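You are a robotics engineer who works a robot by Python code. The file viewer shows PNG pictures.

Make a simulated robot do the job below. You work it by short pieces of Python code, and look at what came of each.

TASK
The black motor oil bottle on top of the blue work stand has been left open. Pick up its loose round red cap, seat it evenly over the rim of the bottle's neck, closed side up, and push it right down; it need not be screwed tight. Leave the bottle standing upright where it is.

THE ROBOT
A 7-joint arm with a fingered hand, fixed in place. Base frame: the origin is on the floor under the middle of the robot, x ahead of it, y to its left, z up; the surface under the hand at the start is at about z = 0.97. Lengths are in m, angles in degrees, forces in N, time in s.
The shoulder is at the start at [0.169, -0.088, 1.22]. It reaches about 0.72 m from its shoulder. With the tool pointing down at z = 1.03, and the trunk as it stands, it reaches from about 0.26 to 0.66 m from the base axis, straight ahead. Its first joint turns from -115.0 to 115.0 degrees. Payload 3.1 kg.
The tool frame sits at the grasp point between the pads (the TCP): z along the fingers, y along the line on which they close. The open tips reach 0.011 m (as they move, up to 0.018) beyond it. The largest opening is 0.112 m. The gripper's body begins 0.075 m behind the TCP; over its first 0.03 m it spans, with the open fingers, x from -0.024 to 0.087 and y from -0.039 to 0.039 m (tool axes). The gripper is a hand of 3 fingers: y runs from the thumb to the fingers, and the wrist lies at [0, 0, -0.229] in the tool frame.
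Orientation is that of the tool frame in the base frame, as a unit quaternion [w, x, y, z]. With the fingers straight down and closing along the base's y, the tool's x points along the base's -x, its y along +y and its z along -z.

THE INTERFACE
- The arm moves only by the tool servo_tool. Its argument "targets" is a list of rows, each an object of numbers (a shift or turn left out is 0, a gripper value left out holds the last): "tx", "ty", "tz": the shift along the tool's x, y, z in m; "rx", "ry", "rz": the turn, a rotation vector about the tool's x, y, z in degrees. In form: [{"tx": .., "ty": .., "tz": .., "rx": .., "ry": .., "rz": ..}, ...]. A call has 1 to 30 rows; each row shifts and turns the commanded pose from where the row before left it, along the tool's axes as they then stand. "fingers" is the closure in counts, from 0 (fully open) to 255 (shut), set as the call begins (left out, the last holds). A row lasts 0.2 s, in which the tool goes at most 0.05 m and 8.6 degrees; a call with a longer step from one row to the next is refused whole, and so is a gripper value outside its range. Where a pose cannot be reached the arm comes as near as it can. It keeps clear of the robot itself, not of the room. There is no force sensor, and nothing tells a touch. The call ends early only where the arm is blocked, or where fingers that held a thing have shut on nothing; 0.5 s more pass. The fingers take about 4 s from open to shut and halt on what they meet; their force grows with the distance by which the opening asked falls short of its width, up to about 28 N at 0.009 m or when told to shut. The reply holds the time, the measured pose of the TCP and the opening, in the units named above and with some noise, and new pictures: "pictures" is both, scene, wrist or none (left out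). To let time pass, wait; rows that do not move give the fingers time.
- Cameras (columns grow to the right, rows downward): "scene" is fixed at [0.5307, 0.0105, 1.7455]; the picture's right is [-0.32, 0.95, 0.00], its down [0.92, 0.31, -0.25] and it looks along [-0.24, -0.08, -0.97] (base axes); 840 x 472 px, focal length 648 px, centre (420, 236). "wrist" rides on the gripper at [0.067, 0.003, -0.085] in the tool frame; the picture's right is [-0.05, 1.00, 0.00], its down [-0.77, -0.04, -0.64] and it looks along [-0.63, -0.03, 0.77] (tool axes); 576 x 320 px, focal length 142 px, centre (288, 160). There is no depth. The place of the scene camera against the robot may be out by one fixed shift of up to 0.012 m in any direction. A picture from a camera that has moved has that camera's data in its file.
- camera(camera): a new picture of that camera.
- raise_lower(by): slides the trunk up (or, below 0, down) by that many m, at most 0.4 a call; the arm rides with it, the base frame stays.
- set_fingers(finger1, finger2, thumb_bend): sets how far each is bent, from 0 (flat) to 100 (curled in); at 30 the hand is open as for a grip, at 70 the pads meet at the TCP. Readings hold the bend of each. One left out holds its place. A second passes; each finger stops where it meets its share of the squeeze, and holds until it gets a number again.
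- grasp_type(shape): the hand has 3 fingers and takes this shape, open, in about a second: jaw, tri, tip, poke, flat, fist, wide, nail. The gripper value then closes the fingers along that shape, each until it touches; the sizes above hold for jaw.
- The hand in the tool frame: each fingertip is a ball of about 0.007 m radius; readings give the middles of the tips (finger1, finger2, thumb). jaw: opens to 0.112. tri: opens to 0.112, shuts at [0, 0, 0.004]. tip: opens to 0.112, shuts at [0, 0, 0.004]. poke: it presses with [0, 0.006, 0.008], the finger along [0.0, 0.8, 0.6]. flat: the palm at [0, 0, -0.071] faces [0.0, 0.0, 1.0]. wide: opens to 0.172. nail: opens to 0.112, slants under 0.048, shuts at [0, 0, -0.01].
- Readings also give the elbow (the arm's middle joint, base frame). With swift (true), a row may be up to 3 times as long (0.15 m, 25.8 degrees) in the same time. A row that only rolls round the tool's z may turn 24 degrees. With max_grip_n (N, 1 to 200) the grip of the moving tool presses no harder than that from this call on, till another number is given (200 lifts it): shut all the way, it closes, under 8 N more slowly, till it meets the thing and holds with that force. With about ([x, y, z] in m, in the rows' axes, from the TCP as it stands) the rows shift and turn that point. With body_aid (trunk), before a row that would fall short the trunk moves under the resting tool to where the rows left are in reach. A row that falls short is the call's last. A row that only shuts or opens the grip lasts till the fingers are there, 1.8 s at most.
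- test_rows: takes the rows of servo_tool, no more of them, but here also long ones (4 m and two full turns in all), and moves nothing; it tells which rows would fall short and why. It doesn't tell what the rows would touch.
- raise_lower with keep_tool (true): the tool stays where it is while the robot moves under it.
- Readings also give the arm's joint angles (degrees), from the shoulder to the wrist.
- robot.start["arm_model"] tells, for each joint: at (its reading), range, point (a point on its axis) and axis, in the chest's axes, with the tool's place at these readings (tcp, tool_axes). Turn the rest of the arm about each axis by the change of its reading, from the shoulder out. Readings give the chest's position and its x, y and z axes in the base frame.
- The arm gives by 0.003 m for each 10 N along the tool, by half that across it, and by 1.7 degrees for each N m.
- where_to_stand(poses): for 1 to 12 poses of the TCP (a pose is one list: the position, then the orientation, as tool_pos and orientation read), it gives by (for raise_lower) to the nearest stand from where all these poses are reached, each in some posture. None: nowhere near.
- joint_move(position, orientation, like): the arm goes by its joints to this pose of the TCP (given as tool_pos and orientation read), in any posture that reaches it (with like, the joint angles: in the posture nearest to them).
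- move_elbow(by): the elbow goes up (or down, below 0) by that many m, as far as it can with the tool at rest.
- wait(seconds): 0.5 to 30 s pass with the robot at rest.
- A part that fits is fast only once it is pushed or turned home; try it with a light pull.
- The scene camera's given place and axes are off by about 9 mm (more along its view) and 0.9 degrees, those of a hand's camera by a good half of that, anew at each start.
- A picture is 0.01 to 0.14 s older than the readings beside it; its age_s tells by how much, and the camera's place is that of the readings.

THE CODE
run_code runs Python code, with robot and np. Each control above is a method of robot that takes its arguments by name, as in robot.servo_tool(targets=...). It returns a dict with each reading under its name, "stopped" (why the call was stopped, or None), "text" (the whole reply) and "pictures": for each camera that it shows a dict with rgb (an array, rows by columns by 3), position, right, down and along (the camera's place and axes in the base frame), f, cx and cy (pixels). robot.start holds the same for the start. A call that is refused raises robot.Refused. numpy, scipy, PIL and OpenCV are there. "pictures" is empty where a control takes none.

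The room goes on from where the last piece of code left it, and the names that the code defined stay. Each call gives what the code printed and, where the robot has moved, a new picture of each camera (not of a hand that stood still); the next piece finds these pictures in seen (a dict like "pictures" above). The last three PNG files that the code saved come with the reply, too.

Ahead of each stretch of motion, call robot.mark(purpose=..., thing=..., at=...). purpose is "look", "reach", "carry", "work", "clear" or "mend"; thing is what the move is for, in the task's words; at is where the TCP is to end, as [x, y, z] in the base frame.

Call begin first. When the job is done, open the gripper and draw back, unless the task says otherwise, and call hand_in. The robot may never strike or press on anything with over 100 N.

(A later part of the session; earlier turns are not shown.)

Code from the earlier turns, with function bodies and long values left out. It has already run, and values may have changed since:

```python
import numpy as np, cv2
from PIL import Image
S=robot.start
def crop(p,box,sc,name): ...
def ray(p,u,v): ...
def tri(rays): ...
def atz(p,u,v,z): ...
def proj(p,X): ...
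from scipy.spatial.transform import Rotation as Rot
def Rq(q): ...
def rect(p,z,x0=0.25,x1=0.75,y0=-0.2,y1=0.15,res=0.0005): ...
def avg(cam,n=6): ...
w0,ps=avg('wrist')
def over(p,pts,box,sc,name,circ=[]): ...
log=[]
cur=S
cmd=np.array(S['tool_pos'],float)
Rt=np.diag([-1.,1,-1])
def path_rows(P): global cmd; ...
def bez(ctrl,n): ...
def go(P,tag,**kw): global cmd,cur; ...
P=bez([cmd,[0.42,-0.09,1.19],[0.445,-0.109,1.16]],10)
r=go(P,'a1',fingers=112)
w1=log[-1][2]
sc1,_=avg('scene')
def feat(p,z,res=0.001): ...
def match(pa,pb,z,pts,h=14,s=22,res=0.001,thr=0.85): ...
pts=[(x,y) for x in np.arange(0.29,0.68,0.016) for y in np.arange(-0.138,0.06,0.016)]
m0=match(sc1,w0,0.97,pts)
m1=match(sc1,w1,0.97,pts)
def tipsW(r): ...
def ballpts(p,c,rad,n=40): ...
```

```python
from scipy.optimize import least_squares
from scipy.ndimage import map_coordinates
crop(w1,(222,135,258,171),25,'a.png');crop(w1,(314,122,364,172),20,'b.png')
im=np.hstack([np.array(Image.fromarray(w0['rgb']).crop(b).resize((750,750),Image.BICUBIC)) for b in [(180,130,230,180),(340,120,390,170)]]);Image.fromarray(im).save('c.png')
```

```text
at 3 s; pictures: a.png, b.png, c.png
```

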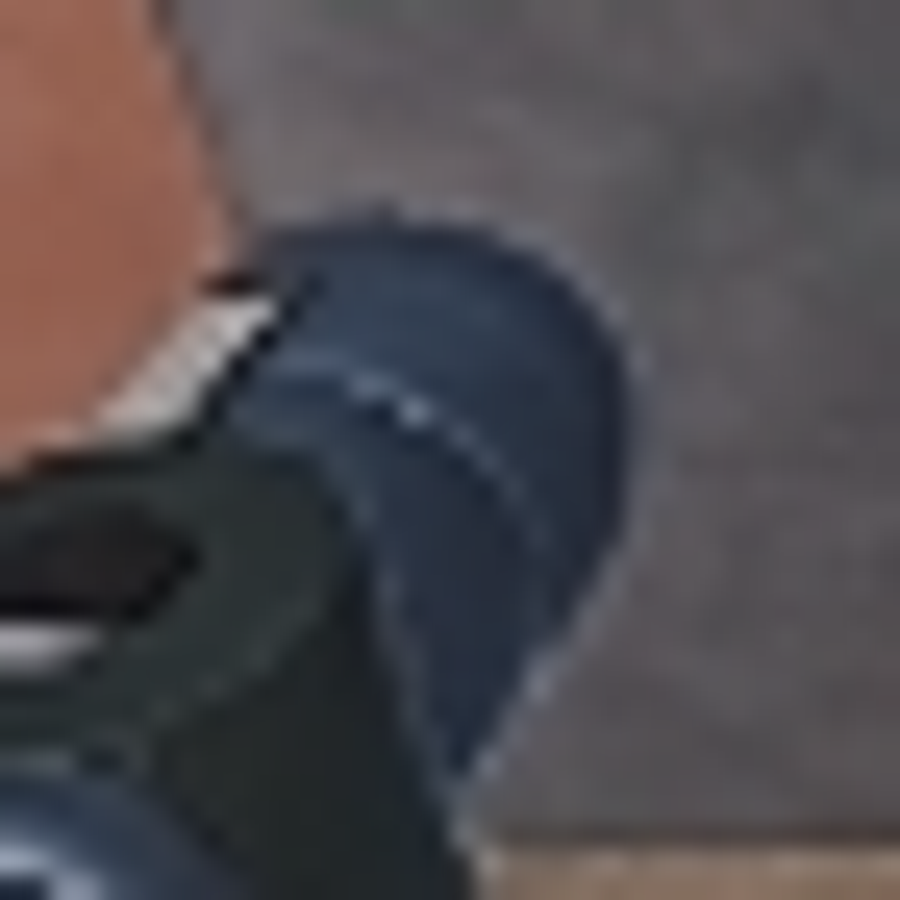

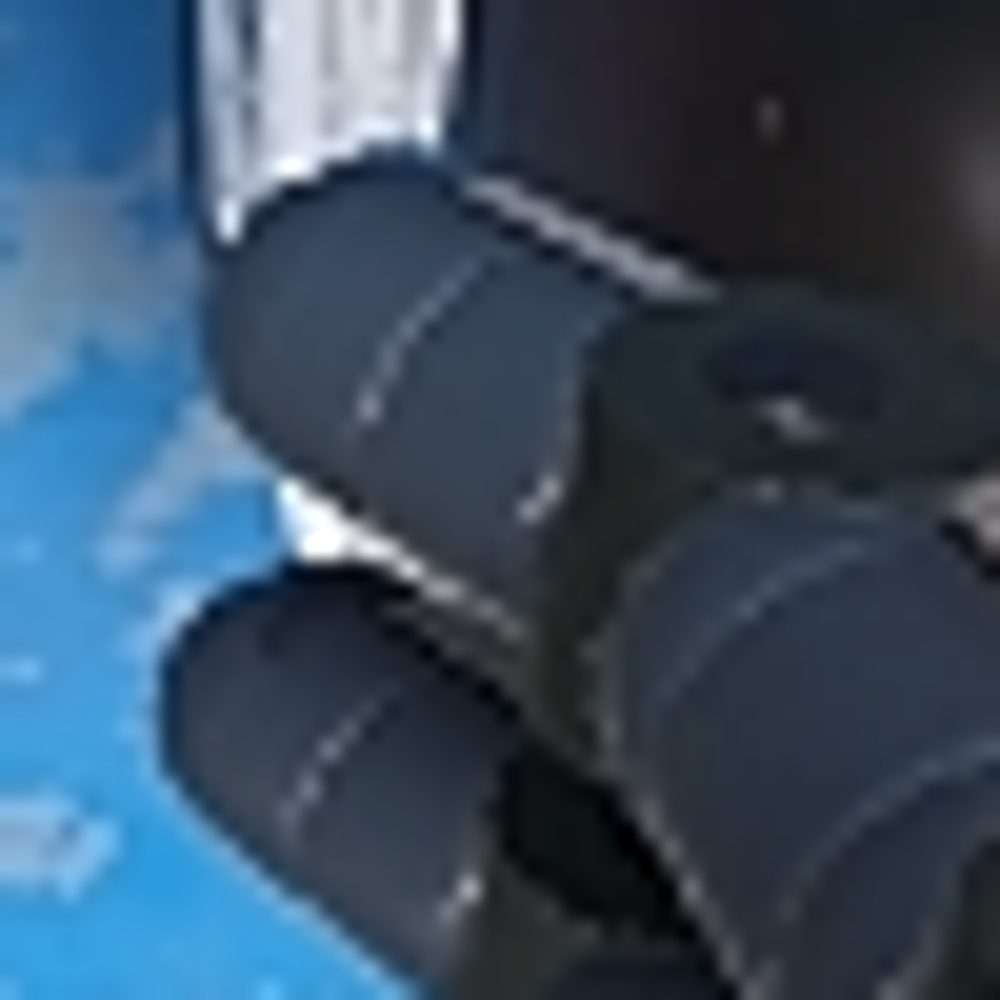

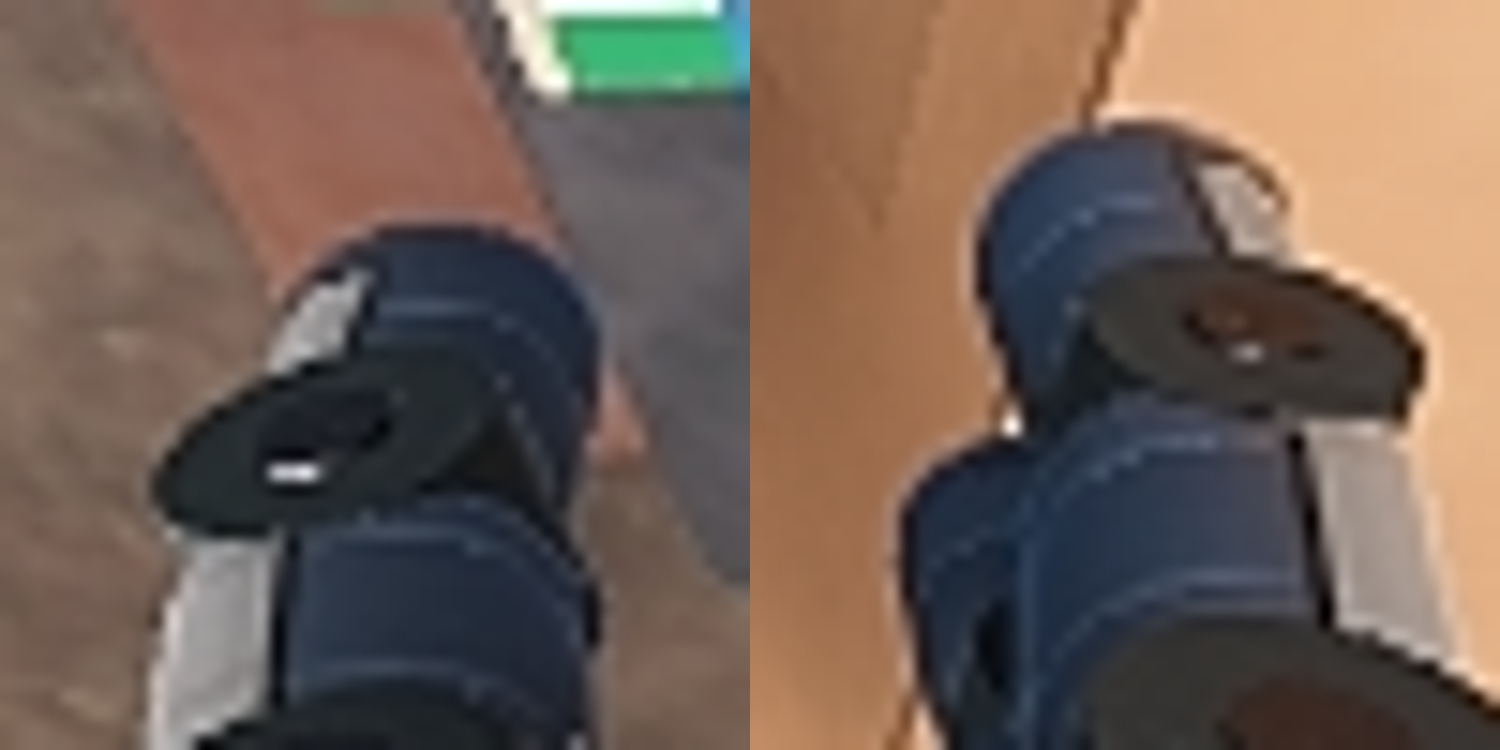

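```python
def P_(pts,x0,y0,s): return np.array(pts,float)/s+[x0,y0]
tipobs=[ # (tip centre in tool frame, is thumb, edge px)
 ([0,-0.039,0.0028],1,P_([(300,222),(400,212),(500,232),(580,290),(632,380),(632,500)],222,135,25)),
 ([0.0098,0.038,0.0038],0,P_([(380,150),(300,178),(235,240),(205,330),(240,425)],314,122,20)),
 ([-0.0096,0.038,0.0038],0,P_([(310,562),(230,590),(170,655),(158,730),(180,785)],314,122,20)),
 ([0,-0.0638,0.0033],1,P_([(350,240),(440,222),(530,245),(590,300),(603,360)],180,130,15)),
 ([0.0098,0.0625,0.0044],0,P_([(1140,120),(1060,138),(1000,195),(976,270),(985,335),(1220,138)],340-50,120,15)),
 ([-0.0098,0.0625,0.0044],0,P_([(980,438),(925,470),(900,525),(902,580)],340-50,120,15))]
Rc0=Rot.from_matrix(np.mean([Rt.T@np.stack([w['right'],w['down'],w['along']],1) for _,_,w in log],0)).as_matrix()
tc0=np.array([0.067,0.003,-0.085])
cmds=[np.array([0.4218,-0.0025,1.1852]),cmd.copy()]
def mk(pos,R,base):
    p=dict(base);p['position']=pos;p['right'],p['down'],p['along']=R.T;return p
def tcp_prior(i):
    _,rr,w=log[i]
    return (np.array(rr['tool_pos'])+(w['position']-Rt@tc0)*0.7+cmds[i])/2.7
def cams(x,n):
    Rc=Rot.from_rotvec(x[3:6]).as_matrix()@Rc0;tc=tc0+x[:3]
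    Rs=Rot.from_rotvec(x[9:12]).as_matrix()@np.stack([sc1['right'],sc1['down'],sc1['along']],1)
    s=mk(sc1['position']+x[6:9],Rs,sc1);ws=[]
    for i in range(n):
        e=x[15+6*i:21+6*i];R=Rot.from_rotvec(e[3:]).as_matrix()@Rt
        ws.append(mk(tcp_prior(i)+e[:3]+R@tc,R@Rc,log[i][2]))
    return s,ws,mk(tc,Rc,w0)
def rays(p,uv):
    uv=np.atleast_2d(uv);d=p['along']+np.outer((uv[:,0]-p['cx'])/p['f'],p['right'])+np.outer((uv[:,1]-p['cy'])/p['f'],p['down'])
    return d/np.linalg.norm(d,axis=1)[:,None]
def atzs(p,uv,z):
    d=rays(p,uv);return p['position']+d*((z-p['position'][2])/d[:,2])[:,None]
def tomatch(m,pa,pb): return (proj(pa,np.array([v[0] for v in m.values()])),proj(pb,np.array([v[1] for v in m.values()])))
M=[tomatch(m0,sc1,w0),tomatch(m1,sc1,w1)]
def res(x,n,det=False):
    s,ws,wt=cams(x,n)
    o=[x[:3]/0.004,x[3:6]/0.007,x[6:9]/0.012,x[9:12]/0.013,[(x[12]-0.97)/0.005,x[13]/0.0005,x[14]/0.0005]]
    dd=[]
    for i in range(n):
        e=x[15+6*i:21+6*i];o+=[e[:3]/0.0005,e[3:]/0.002]
        if M[i] is not None:
            d=(proj(ws[i],atzs(s,M[i][0],x[12]))-M[i][1]).ravel();dd.append(np.median(abs(d)))
            d=d/0.3;o.append(np.sign(d)*np.sqrt(np.log1p(d*d)))
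    for c,th,uv in tipobs:
        d=np.linalg.norm(np.cross(np.array(c)-wt['position'],rays(wt,uv)),axis=1)-((0.0077+x[14]) if th else (0.0068+x[13]))
        o.append(d/0.001);dd.append(np.round(d*1000,1))
    if det: return dd
    return np.concatenate(o)
x=least_squares(res,np.zeros(15+12)+np.eye(27)[12]*0.97,args=(2,),x_scale=0.001).x
print(x[:3],np.degrees(x[3:6]),x[6:9],np.degrees(x[9:12]),x[12:15],x[15:]);print(res(x,2,True))
s,ws,wt=cams(x,2)
print('cap',tri([ray(ws[0],237.1,114.3),ray(ws[1],267+403/20,83+428/20),ray(s,339.7,296.2)]))
print('neck',tri([ray(s,408,331.2),ray(ws[0],280.7,197.9)]))
```

```text
[ 0.0007  0.0027 -0.0072] [ 0.1084  0.3642 -0.0235] [0.0069 0.0043 0.0028] [ 0.3514 -0.5786  0.0444] [0.9708 0.0001 0.    ] [ 0.     -0.      0.0001 -0.0002  0.0003  0.0002 -0.0001  0.     -0.0001
 -0.0001  0.0004 -0.0002]
[np.float64(0.07152979860191522), np.float64(0.05316294636679686), array([ 0.4,  0.1,  0.1, -0.1, -0.3, -0.5]), array([ 0. , -0. , -0. ,  0. , -0.3]), array([ 0. , -0.1, -0. , -0.1, -0.5]), array([-0.1, -0.4, -0.1,  0.4,  0.4]), array([-0.1,  0. , -0. ,  0.2,  0.8, -0.1]), array([ 0.2,  0.3, -0. , -0.2])]
cap (array([ 0.4609, -0.1088,  0.9899]), [np.float64(0.0006531304288708152), np.float64(0.0002702631005688626), np.float64(0.0004802864136463413)])
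neck (array([ 0.4895, -0.0112,  1.1795]), [np.float64(9.954687123362473e-05), np.float64(9.954687123363012e-05)])
at 3 s; pictures: none, as the robot has not moved
```

```python
robot.mark(purpose='reach',thing='red cap',at=[0.461,-0.1088,0.986])
r=go(bez([cmd,[0.461,-0.109,1.12],[0.461,-0.109,1.02]],9),'a2');cmds.append(cmd.copy())
w2=log[-1][2]
crop(w2,(215,85,365,185),8,'a.png')
```

```text
t: 5.4
tool_pos: [0.4602, -0.1081, 1.0203]
orientation: [-0.001, 0.0, 1.0, 0.0]
opening: 0.0623
shape: jaw
bend: [48.0, 48.0, 48.0]
fingertips: [[0.0101, 0.0379, 0.0039], [-0.0086, 0.0381, 0.0033], [-0.0001, -0.039, 0.0026]]
joint angles: [49.4, -49.0, 32.2, 114.1, -0.1, 33.7, -90.4]
elbow: [0.3036, -0.1061, 1.4229]
joints allow a turn about the tool's z of: [280.0, -80.0]
trunk travel left (down, up): [-0.817, 0.173]
chest position: [0.002, 0.0004, 1.2404]
chest axes: [[1.0, 0.0, -0.0013], [0.0, 1.0, 0.0001], [0.0013, -0.0001, 1.0]]
cmd [ 0.461 -0.109  1.02 ]
at 5 s; pictures: scene, wrist, a.png
```

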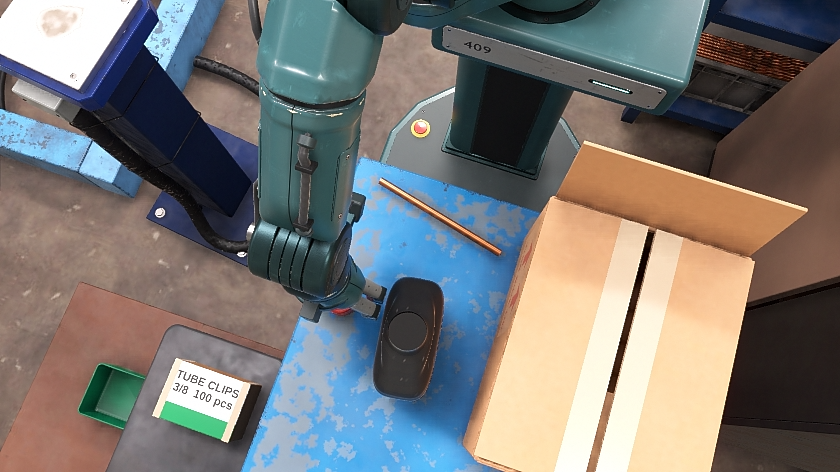

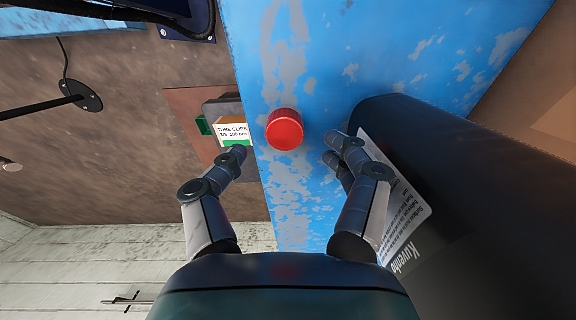

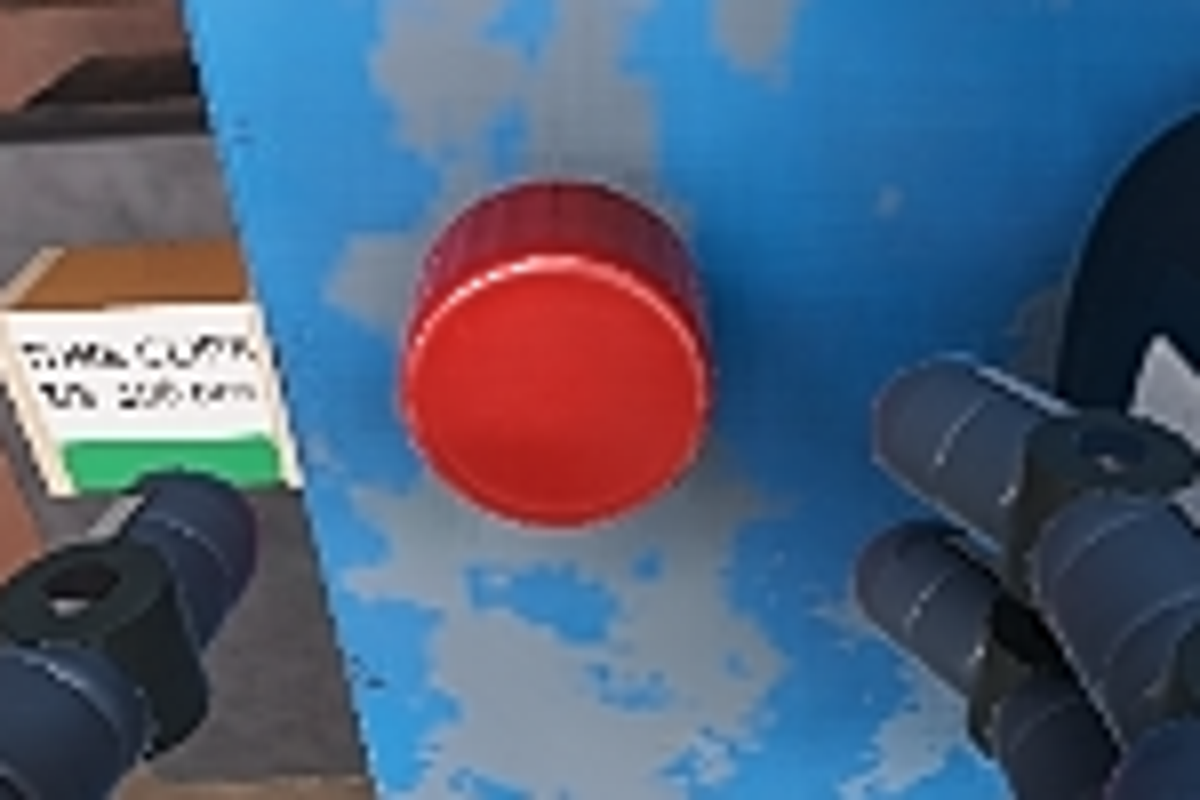

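```python
def addview(x,use=True):
    n=len(log);x=np.concatenate([x,np.zeros(15+6*n-len(x))])
    while len(M)<n:
        i=len(M);s,ws,wt=cams(x,n)
        m=match(s,ws[i],x[12],pts,h=11,s=5,thr=0.88) if use else {}
        print('view',i,'matches',len(m))
        M.append(tomatch(m,s,ws[i]) if len(m)>5 else None)
    x=least_squares(res,x,args=(n,),x_scale=0.001).x
    print(x[:3],np.degrees(x[3:6]),x[6:9],np.degrees(x[9:12]),x[12:15]);print(x[15:].reshape(-1,6));print(res(x,n,True)[:n])
    return x
x=addview(x)
s,ws,wt=cams(x,3)
def rededge(p,box):
    im=p['rgb'][box[1]:box[3],box[0]:box[2]].astype(np.float32)
    im=cv2.resize(im,None,fx=6,fy=6,interpolation=cv2.INTER_CUBIC)
    g=(im[...,0]-im[...,1])/(im[...,0]+im[...,1]+10)
    c,_=cv2.findContours((g>0.22).astype(np.uint8),cv2.RETR_EXTERNAL,cv2.CHAIN_APPROX_NONE)
    c=max(c,key=cv2.contourArea)[::8,0,:]
    return (c+0.5)/6+box[:2]
from scipy.spatial import ConvexHull
tt=np.linspace(0,2*np.pi,120,endpoint=False)
def circ(c,rad,R=np.eye(3)): return np.array(c)+rad*np.stack([np.cos(tt),np.sin(tt),0*tt],1)@R.T
def hulld(uv,E):
    h=ConvexHull(uv).equations
    return (E@h[:,:2].T+h[:,2]).max(1)
def cyl(c,rad,h,R=np.eye(3)):
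    c=np.array(c);up=R[:,2]
    return np.vstack([circ(c,rad,R),circ(c+up*(h-0.0012),rad,R),circ(c+up*h,rad-0.0012,R)])
Es=[rededge(w0,(225,98,252,126)),rededge(w1,(272,86,302,120)),rededge(w2,(260,102,310,156))]
def rc(q): return np.concatenate([hulld(proj(w,cyl([q[0],q[1],x[12]],q[2],q[3])),E) for w,E in zip(ws,Es)])
f=least_squares(rc,[0.461,-0.109,0.019,0.019],x_scale=0.001,loss='soft_l1',f_scale=0.3);capq=f.x;print(capq,np.std(f.fun))
over(w2,proj(ws[2],cyl([capq[0],capq[1],x[12]],*capq[2:])),(255,100,315,160),15,'a.png')
print('tcp',tcp_prior(2)+x[27:30])
```

```text
view 2 matches 60
[ 0.0005  0.003  -0.0074] [0.2015 0.4741 0.052 ] [0.0078 0.0029 0.0043] [ 0.4257 -0.5328 -0.0436] [0.9696 0.     0.    ]
[[-0.0001  0.      0.      0.0002 -0.      0.    ]
 [-0.0002 -0.0002 -0.0001 -0.0005  0.0004 -0.0001]
 [ 0.0002  0.0002  0.0001 -0.0001  0.0004 -0.    ]]
[np.float64(0.0688928065244312), np.float64(0.046706709324141116), np.float64(0.07090183797515692)]
[ 0.4608 -0.1093  0.019   0.0216] 0.2728694230541471
tcp [ 0.4606 -0.1081  1.0206]
at 5 s; pictures: a.png
```

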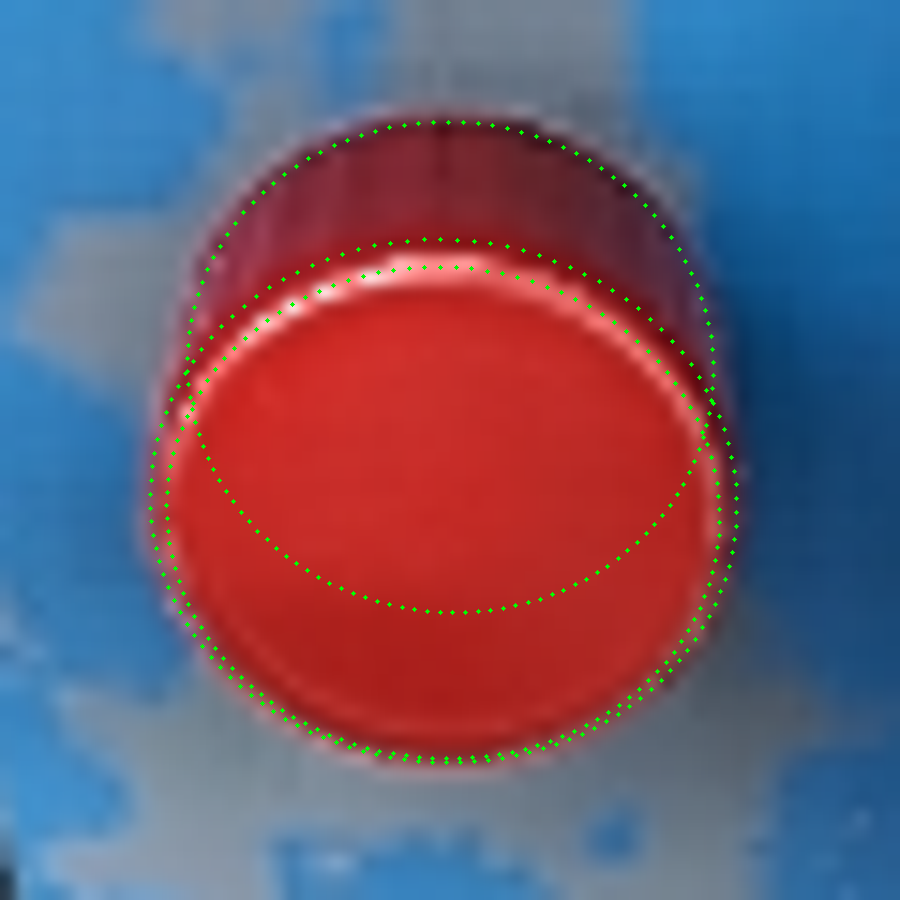

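```python
robot.mark(purpose='reach',thing='red cap',at=[0.461,-0.1108,0.9855])
r=go(bez([cmd,[0.461,-0.1108,0.9855]],4),'a3');cmds.append(cmd.copy())
r=go([cmd.copy()],'grip',fingers=255,max_grip_n=24);cmds.append(cmd.copy())
im=np.vstack([np.array(Image.fromarray(l[2]['rgb']).crop((215,110,365,190)).resize((1200,640),Image.BICUBIC)) for l in log[-2:]]);Image.fromarray(im).save('a.png')
```

```text
t: 6.5
tool_pos: [0.4597, -0.1109, 0.9866]
orientation: [-0.002, 0.001, 1.0, 0.0]
opening: 0.0623
shape: jaw
bend: [48.0, 48.0, 48.0]
fingertips: [[0.0101, 0.0379, 0.0039], [-0.0086, 0.0381, 0.0033], [-0.0001, -0.039, 0.0026]]
joint angles: [49.4, -48.6, 38.8, 114.0, -0.1, 27.3, -90.8]
elbow: [0.3254, -0.1093, 1.4024]
joints allow a turn about the tool's z of: [280.0, -80.0]
trunk travel left (down, up): [-0.817, 0.173]
chest position: [0.0024, -0.0004, 1.24]
chest axes: [[1.0, 0.0, -0.0015], [0.0, 1.0, 0.0001], [0.0015, -0.0001, 1.0]]
cmd [ 0.461  -0.1108  0.9855]
t: 8.4
tool_pos: [0.4597, -0.1109, 0.9867]
orientation: [-0.001, 0.001, 1.0, 0.0]
opening: 0.0327
shape: jaw
bend: [59.0, 58.0, 58.0]
fingertips: [[0.0098, 0.0238, 0.0034], [-0.0099, 0.0233, 0.0041], [-0.0007, -0.023, 0.0032]]
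joint angles: [49.4, -48.7, 38.8, 114.0, -0.1, 27.2, -90.7]
elbow: [0.3254, -0.1093, 1.4024]
joints allow a turn about the tool's z of: [280.0, -80.0]
trunk travel left (down, up): [-0.817, 0.173]
chest position: [0.0022, -0.0004, 1.24]
chest axes: [[1.0, 0.0, -0.0014], [0.0, 1.0, 0.0001], [0.0014, -0.0001, 1.0]]
cmd [ 0.461  -0.1108  0.9855]
at 8 s; pictures: scene, wrist, a.png
```

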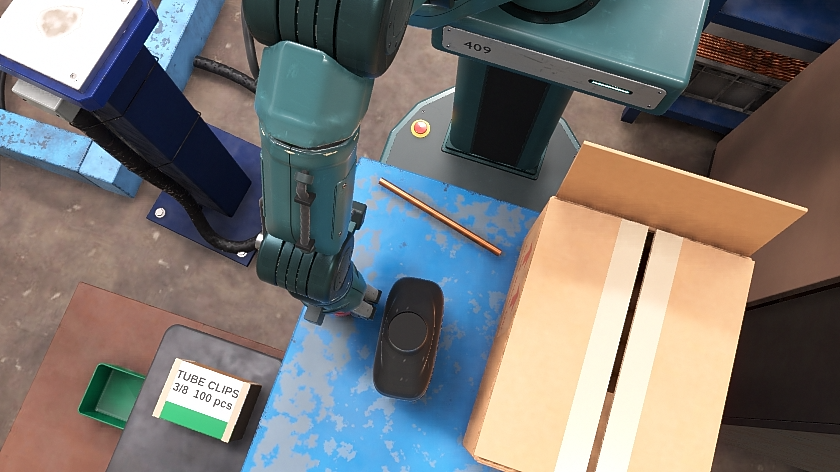

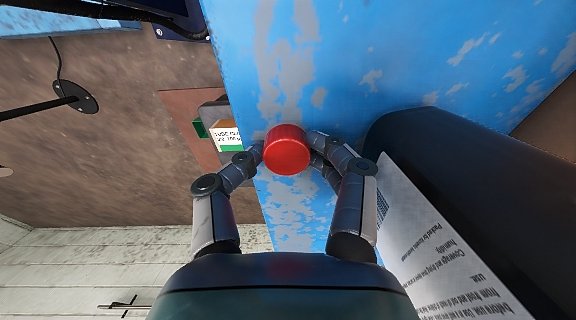

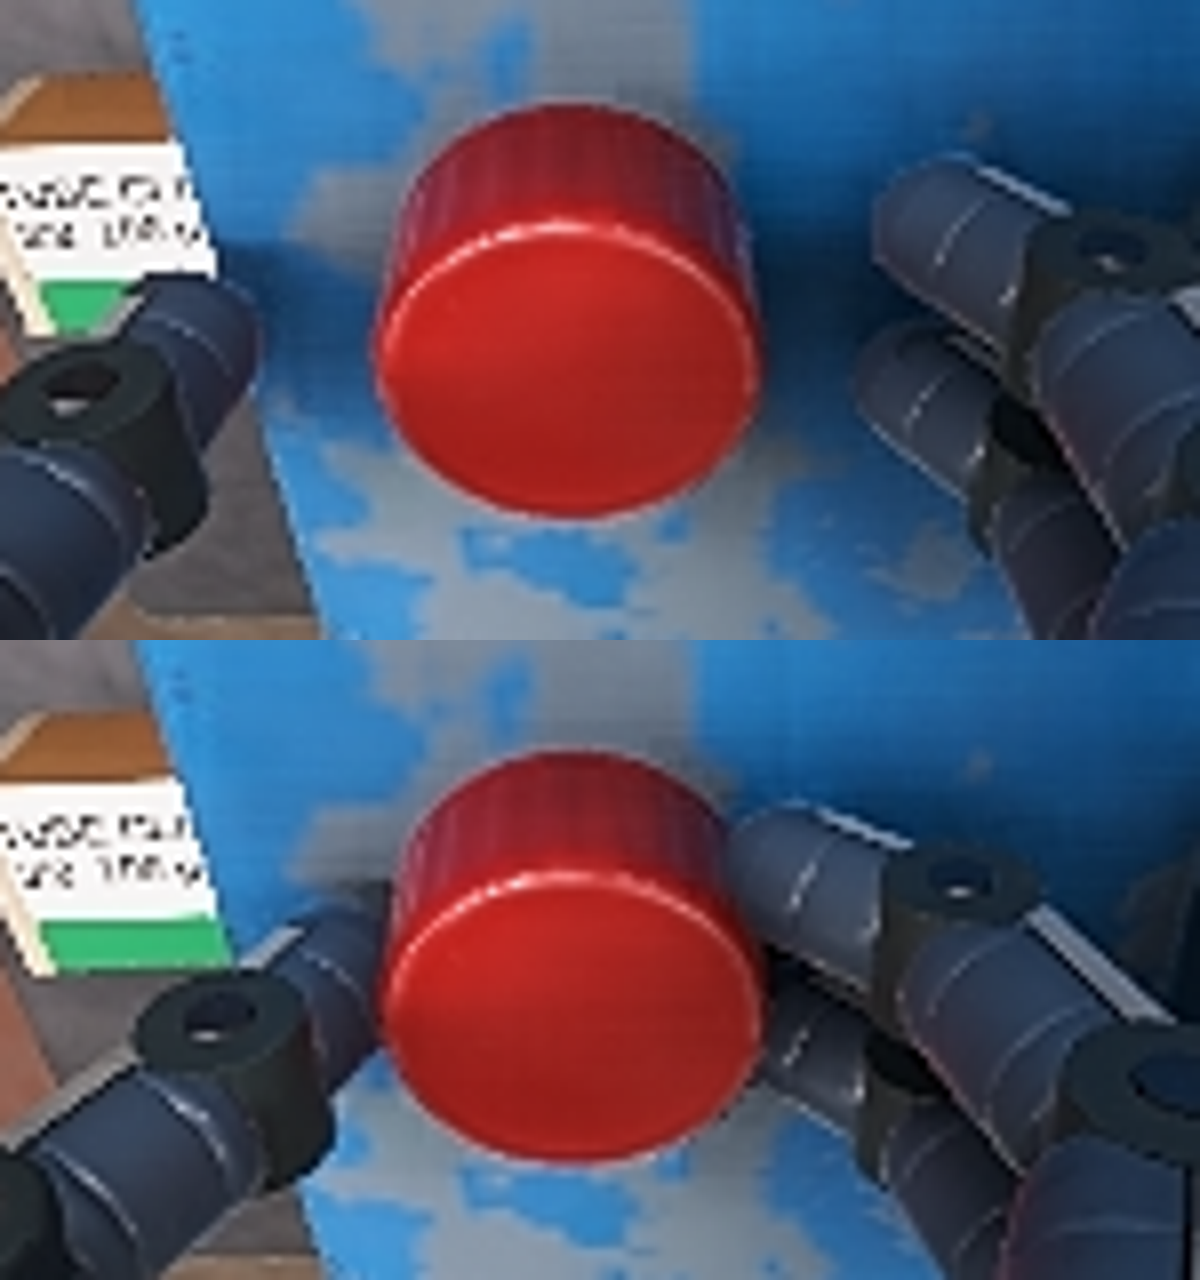

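```python
x=addview(x)
s,ws,wt=cams(x,len(log))
def radial_edges(p,uv,sel,sign,rng=2.5,fn=None):
    im=p['rgb'].astype(float);g=im.mean(2) if fn is None else fn(im)
    T=np.roll(uv,-1,0)-np.roll(uv,1,0);N=np.stack([T[:,1],-T[:,0]],1);N/=np.linalg.norm(N,axis=1)[:,None]
    if ((uv-uv.mean(0))*N).sum()<0:N=-N
    ts=np.arange(-rng,rng+.01,0.05);out=[]
    for q,n in zip(uv[sel],N[sel]):
        L=q+ts[:,None]*n;v=map_coordinates(g,[L[:,1]-.5,L[:,0]-.5],order=3)
        d=np.gradient(v)*sign;k=d.argmax()
        if 0<k<len(ts)-1: out.append(L[k])
    return np.array(out)
nq=np.array([0.4895,-0.0112,1.1795,0.0175])
over(w0,proj(ws[0],circ(nq[:3],nq[3])),(255,170,310,215),18,'a.png')
over(w1,proj(ws[1],circ(nq[:3],nq[3])),(375,175,430,220),18,'b.png')
sg=dict(sc1);sg['rgb']=np.clip(sc1['rgb']*2.2,0,255).astype(np.uint8)
over(sg,proj(s,circ(nq[:3],nq[3])),(378,300,438,365),15,'c.png')
```

```text
view 3 matches 56
view 4 matches 53
[ 0.0005  0.003  -0.0074] [0.2222 0.4904 0.0126] [0.0073 0.0008 0.0041] [ 0.5582 -0.5682 -0.0014] [ 0.97    0.0001 -0.    ]
[[ 0.0001 -0.0002  0.     -0.0003 -0.0005  0.0001]
 [-0.     -0.0004 -0.     -0.0007 -0.0002 -0.0002]
 [ 0.0004 -0.0001  0.0004 -0.0001  0.0001 -0.0002]
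 [-0.0003  0.0003 -0.0002  0.0004  0.0013  0.0001]
 [-0.0002  0.0003 -0.0002  0.0002  0.0001  0.0002]]
[np.float64(0.06876096242234553), np.float64(0.04473461132131007), np.float64(0.07377855354488361), np.float64(0.07335457881022478), np.float64(0.08339535187570846)]
at 8 s; pictures: a.png, b.png, c.png
```

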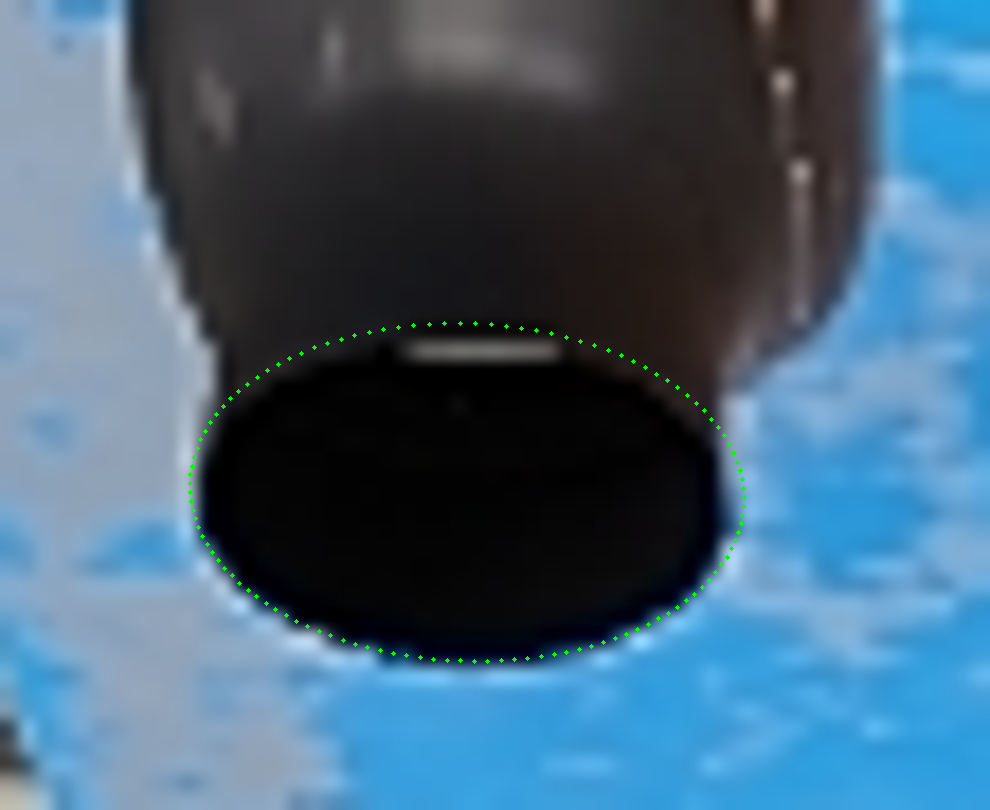

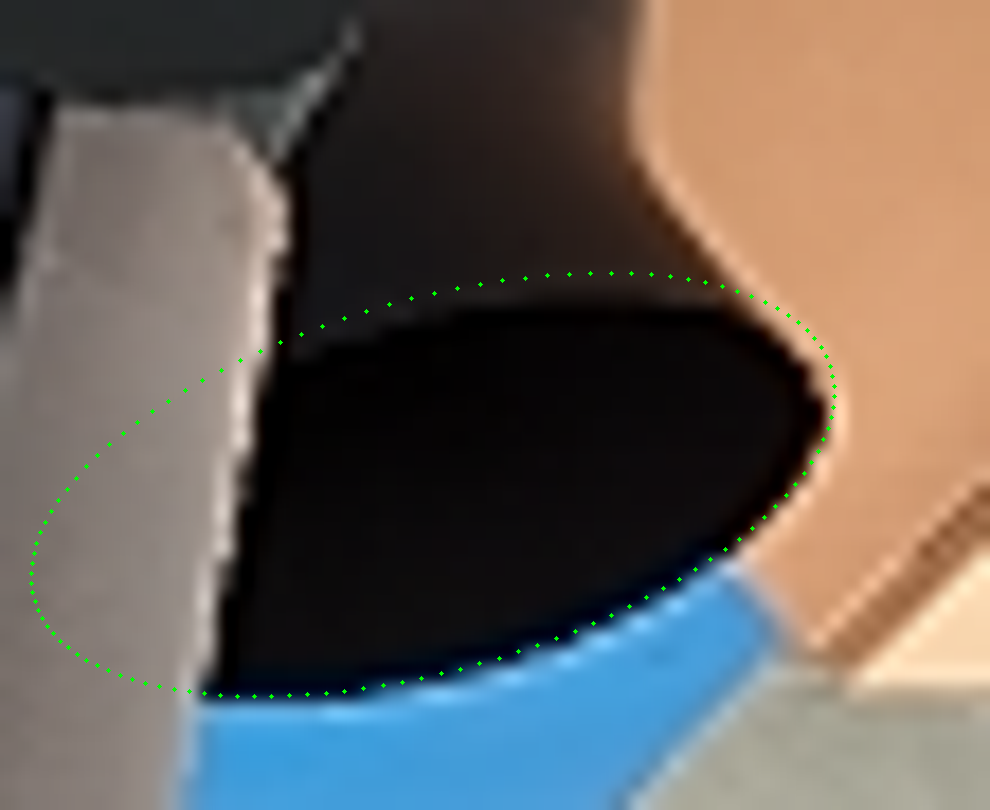

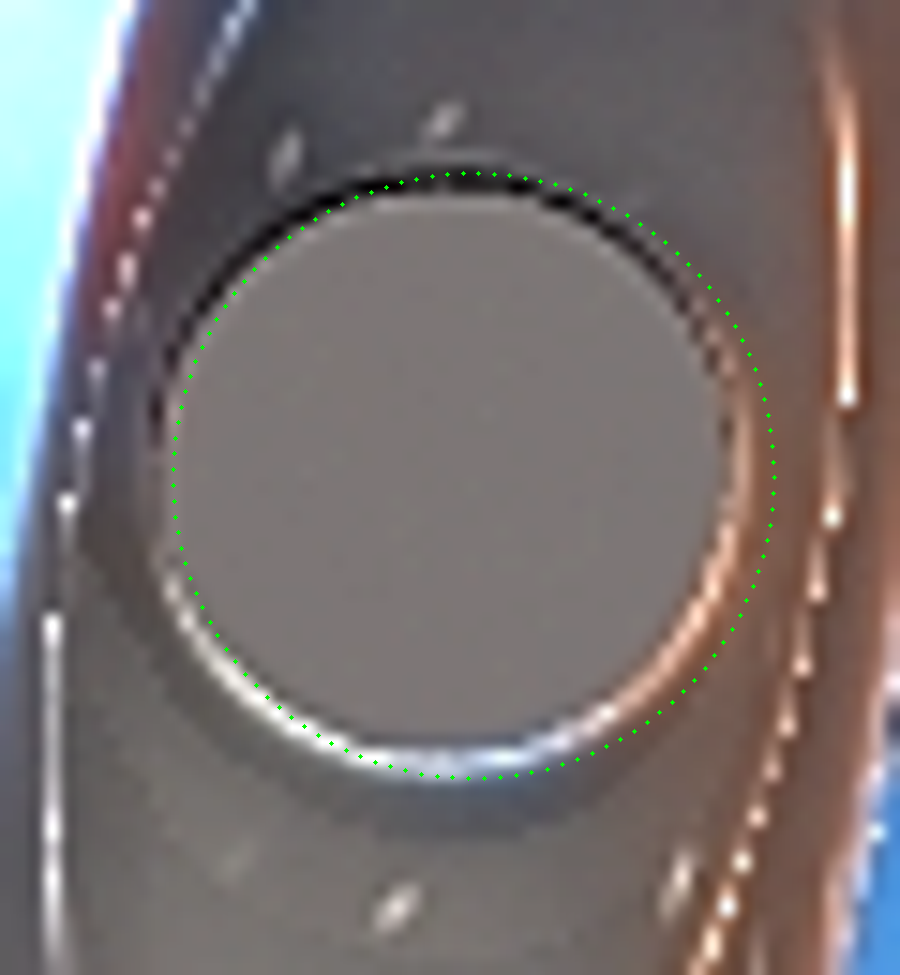

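```python
nq=np.array([0.4895,-0.0116,1.1805,0.0167])
for it in range(2):
    uv=proj(ws[0],circ(nq[:3],nq[3]));N0=radial_edges(w0,uv,~((uv[:,1]<192)&(uv[:,0]>276)&(uv[:,0]<288)),1,1.6)
    uv=proj(ws[1],circ(nq[:3],nq[3]));N1=radial_edges(w1,uv,uv[:,0]>393,1,1.6)
    f=least_squares(lambda q:np.concatenate([hulld(proj(ws[0],circ(q[:3],q[3])),N0),hulld(proj(ws[1],circ(q[:3],q[3])),N1)]),nq,x_scale=0.001,loss='soft_l1',f_scale=0.2);nq=f.x;print(nq,f.fun.std())
Es.append(rededge(log[3][2],(255,115,318,182)))
f=least_squares(rc,capq,x_scale=0.001,loss='soft_l1',f_scale=0.3);capq=f.x;print('cap',capq,np.std(f.fun))
robot.mark(purpose='carry',thing='red cap',at=[float(nq[0]),float(nq[1]),float(nq[2])+0.016])
tgt=np.array([nq[0],nq[1]-0.002,1.24])
P=bez([cmd,[0.461,-0.111,1.13],[0.461,-0.115,1.25],[0.466,-0.10,1.27],tgt],20)
print(np.array(P))
r=go(P,'above');cmds.append(cmd.copy())
crop(log[-1][2],(225,85,350,185),9,'a.png')
```

```text
[ 0.4896 -0.0114  1.1803  0.0169] 0.1862087089717107
[ 0.4896 -0.0114  1.1803  0.0169] 0.24719104281650797
cap [ 0.4607 -0.1096  0.019   0.0218] 0.4301014499972292
[[ 0.461  -0.1108  0.9897]
 [ 0.461  -0.1108  1.0016]
 [ 0.461  -0.1109  1.02  ]
 [ 0.461  -0.111   1.0437]
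 [ 0.4611 -0.1111  1.0711]
 [ 0.4612 -0.1111  1.1007]
 [ 0.4615 -0.1106  1.1307]
 [ 0.462  -0.1095  1.1595]
 [ 0.4628 -0.1073  1.1856]
 [ 0.464  -0.1036  1.2078]
 [ 0.4657 -0.0982  1.2255]
 [ 0.468  -0.0908  1.2383]
 [ 0.4707 -0.0814  1.2463]
 [ 0.4739 -0.0702  1.2502]
 [ 0.4774 -0.0578  1.2507]
 [ 0.4809 -0.045   1.249 ]
 [ 0.4842 -0.0329  1.2461]
 [ 0.487  -0.0228  1.2431]
 [ 0.4889 -0.0159  1.2409]
 [ 0.4896 -0.0134  1.24  ]]
t: 13.3
tool_pos: [0.4893, -0.0121, 1.2399]
orientation: [-0.001, 0.001, 1.0, -0.001]
opening: 0.032
shape: jaw
bend: [59.0, 58.0, 59.0]
fingertips: [[0.01, 0.0221, 0.0035], [-0.0099, 0.0233, 0.0041], [-0.0007, -0.023, 0.0032]]
joint angles: [30.7, -41.4, 12.2, 84.3, 0.0, 83.5, -79.3]
elbow: [0.2625, -0.0573, 1.4635]
joints allow a turn about the tool's z of: [270.0, -90.0]
trunk travel left (down, up): [-0.817, 0.173]
chest position: [0.0019, 0.0006, 1.2404]
chest axes: [[1.0, 0.0, -0.0014], [0.0, 1.0, -0.0005], [0.0014, 0.0005, 1.0]]
cmd [ 0.4896 -0.0134  1.24  ]
at 13 s; pictures: scene, wrist, a.png
```

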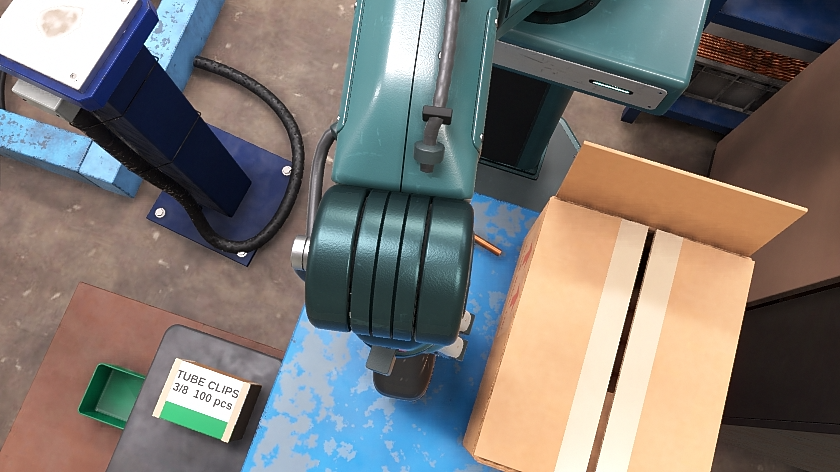

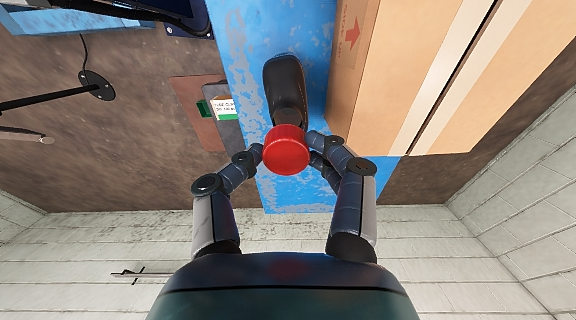

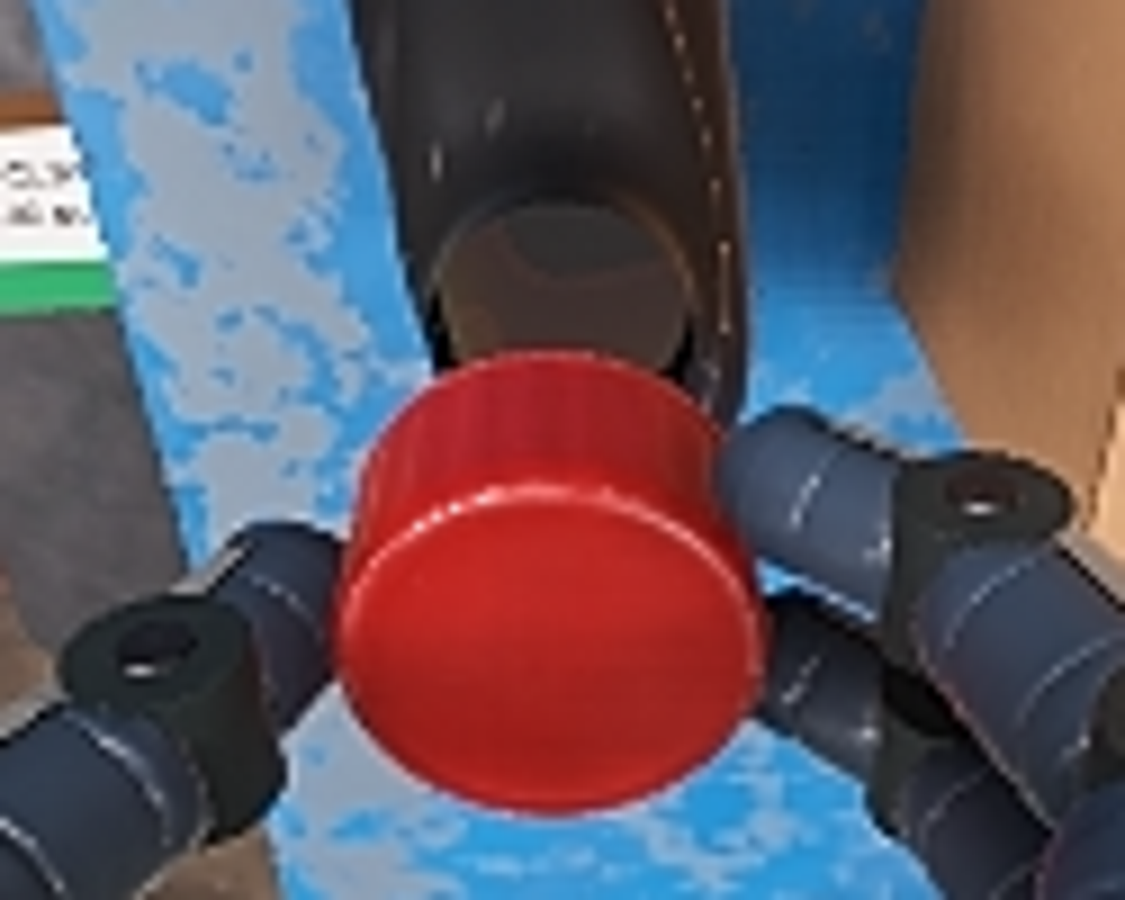

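```python
x=addview(x);n=len(log)
s,ws,wt=cams(x,n);w5=log[5][2]
def capfit(w,cam,q0,rad=None,h=None):
    # sub-pixel outline on the red channel difference
    q=np.array(q0,float)
    for it in range(2):
        uv=proj(cam,cyl(q[:3],rad,h,Rot.from_rotvec([q[3],q[4],0]).as_matrix()))
        hv=uv[ConvexHull(uv).vertices]
        E=radial_edges(w,hv,np.ones(len(hv),bool),-1,2,fn=lambda im:im[...,0]-im[...,1])
        f=least_squares(lambda q:hulld(proj(cam,cyl(q[:3],rad,h,Rot.from_rotvec([q[3],q[4],0]).as_matrix())),E),q,x_scale=[.001]*3+[.03]*2,loss='soft_l1',f_scale=0.2);q=f.x
    return q,f.fun.std(),E
for i in [2,3,4,5]:
    T=tcp_prior(i)+x[15+6*i:18+6*i]
    q0=[0.4607,-0.1094,0.97,0,0] if i<5 else [*(T+[0.001,0.0015,-0.0165]),0,0]
    q,sd,E=capfit(log[i][2],ws[i],q0,0.0192,0.0212);print(i,'tcp',T,'cap bottom',q[:3],'rel',q[:3]-T,'tilt',np.degrees(q[3:]),sd)
wg=dict(w5);wg['rgb']=np.clip(w5['rgb']*2.0,0,255).astype(np.uint8)
over(wg,np.vstack([proj(ws[5],circ(nq[:3],nq[3]))[::2],proj(ws[5],cyl(q[:3],0.0192,0.0212,Rot.from_rotvec([q[3],q[4],0]).as_matrix()))[::2]]),(252,98,322,182),13,'a.png')
im=np.hstack([np.array(Image.fromarray(log[i][2]['rgb']).crop((256,118,316,180)).resize((540,558),Image.BICUBIC)) for i in (3,4,5)]);Image.fromarray(im).save('b.png')
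```

```text
view 5 matches 50
[ 0.0005  0.0031 -0.0074] [0.2379 0.5171 0.0775] [ 0.0085 -0.0006  0.0034] [ 0.6416 -0.4851 -0.0792] [0.9701 0.     0.    ]
[[ 0.0003 -0.0002 -0.0001 -0.0002 -0.0007  0.    ]
 [ 0.0001 -0.0003 -0.0001 -0.0006 -0.0003 -0.0001]
 [ 0.0005 -0.0001  0.0004 -0.     -0.0001 -0.0002]
 [-0.0003  0.0003 -0.0002  0.0005  0.0011  0.0001]
 [-0.0002  0.0003 -0.0002  0.0003 -0.0001  0.0002]
 [-0.0003  0.      0.0003 -0.0005  0.0009 -0.    ]]
[np.float64(0.06477355578627453), np.float64(0.04718703827741422), np.float64(0.07198194894800736), np.float64(0.07333309943510358), np.float64(0.08632685055205513), np.float64(0.0642740498991543)]
2 tcp [ 0.4608 -0.1083  1.0209] cap bottom [ 0.46   -0.1093  0.9707] rel [-0.0008 -0.001  -0.0502] tilt [0.9293 2.4922] 0.20364948026801466
3 tcp [ 0.4603 -0.1105  0.9856] cap bottom [ 0.4605 -0.1094  0.9707] rel [ 0.0002  0.0011 -0.015 ] tilt [ 0.5873 -1.2533] 0.29840247567055767
4 tcp [ 0.4604 -0.1106  0.9857] cap bottom [ 0.4611 -0.1094  0.9713] rel [ 0.0007  0.0012 -0.0145] tilt [ 0.7159 -1.4229] 0.37619813152660764
5 tcp [ 0.4894 -0.0127  1.2405] cap bottom [ 0.4905 -0.0122  1.2256] rel [ 0.0011  0.0005 -0.0148] tilt [-1.373  -2.4283] 0.4107626122593623
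at 13 s; pictures: a.png, b.png
```

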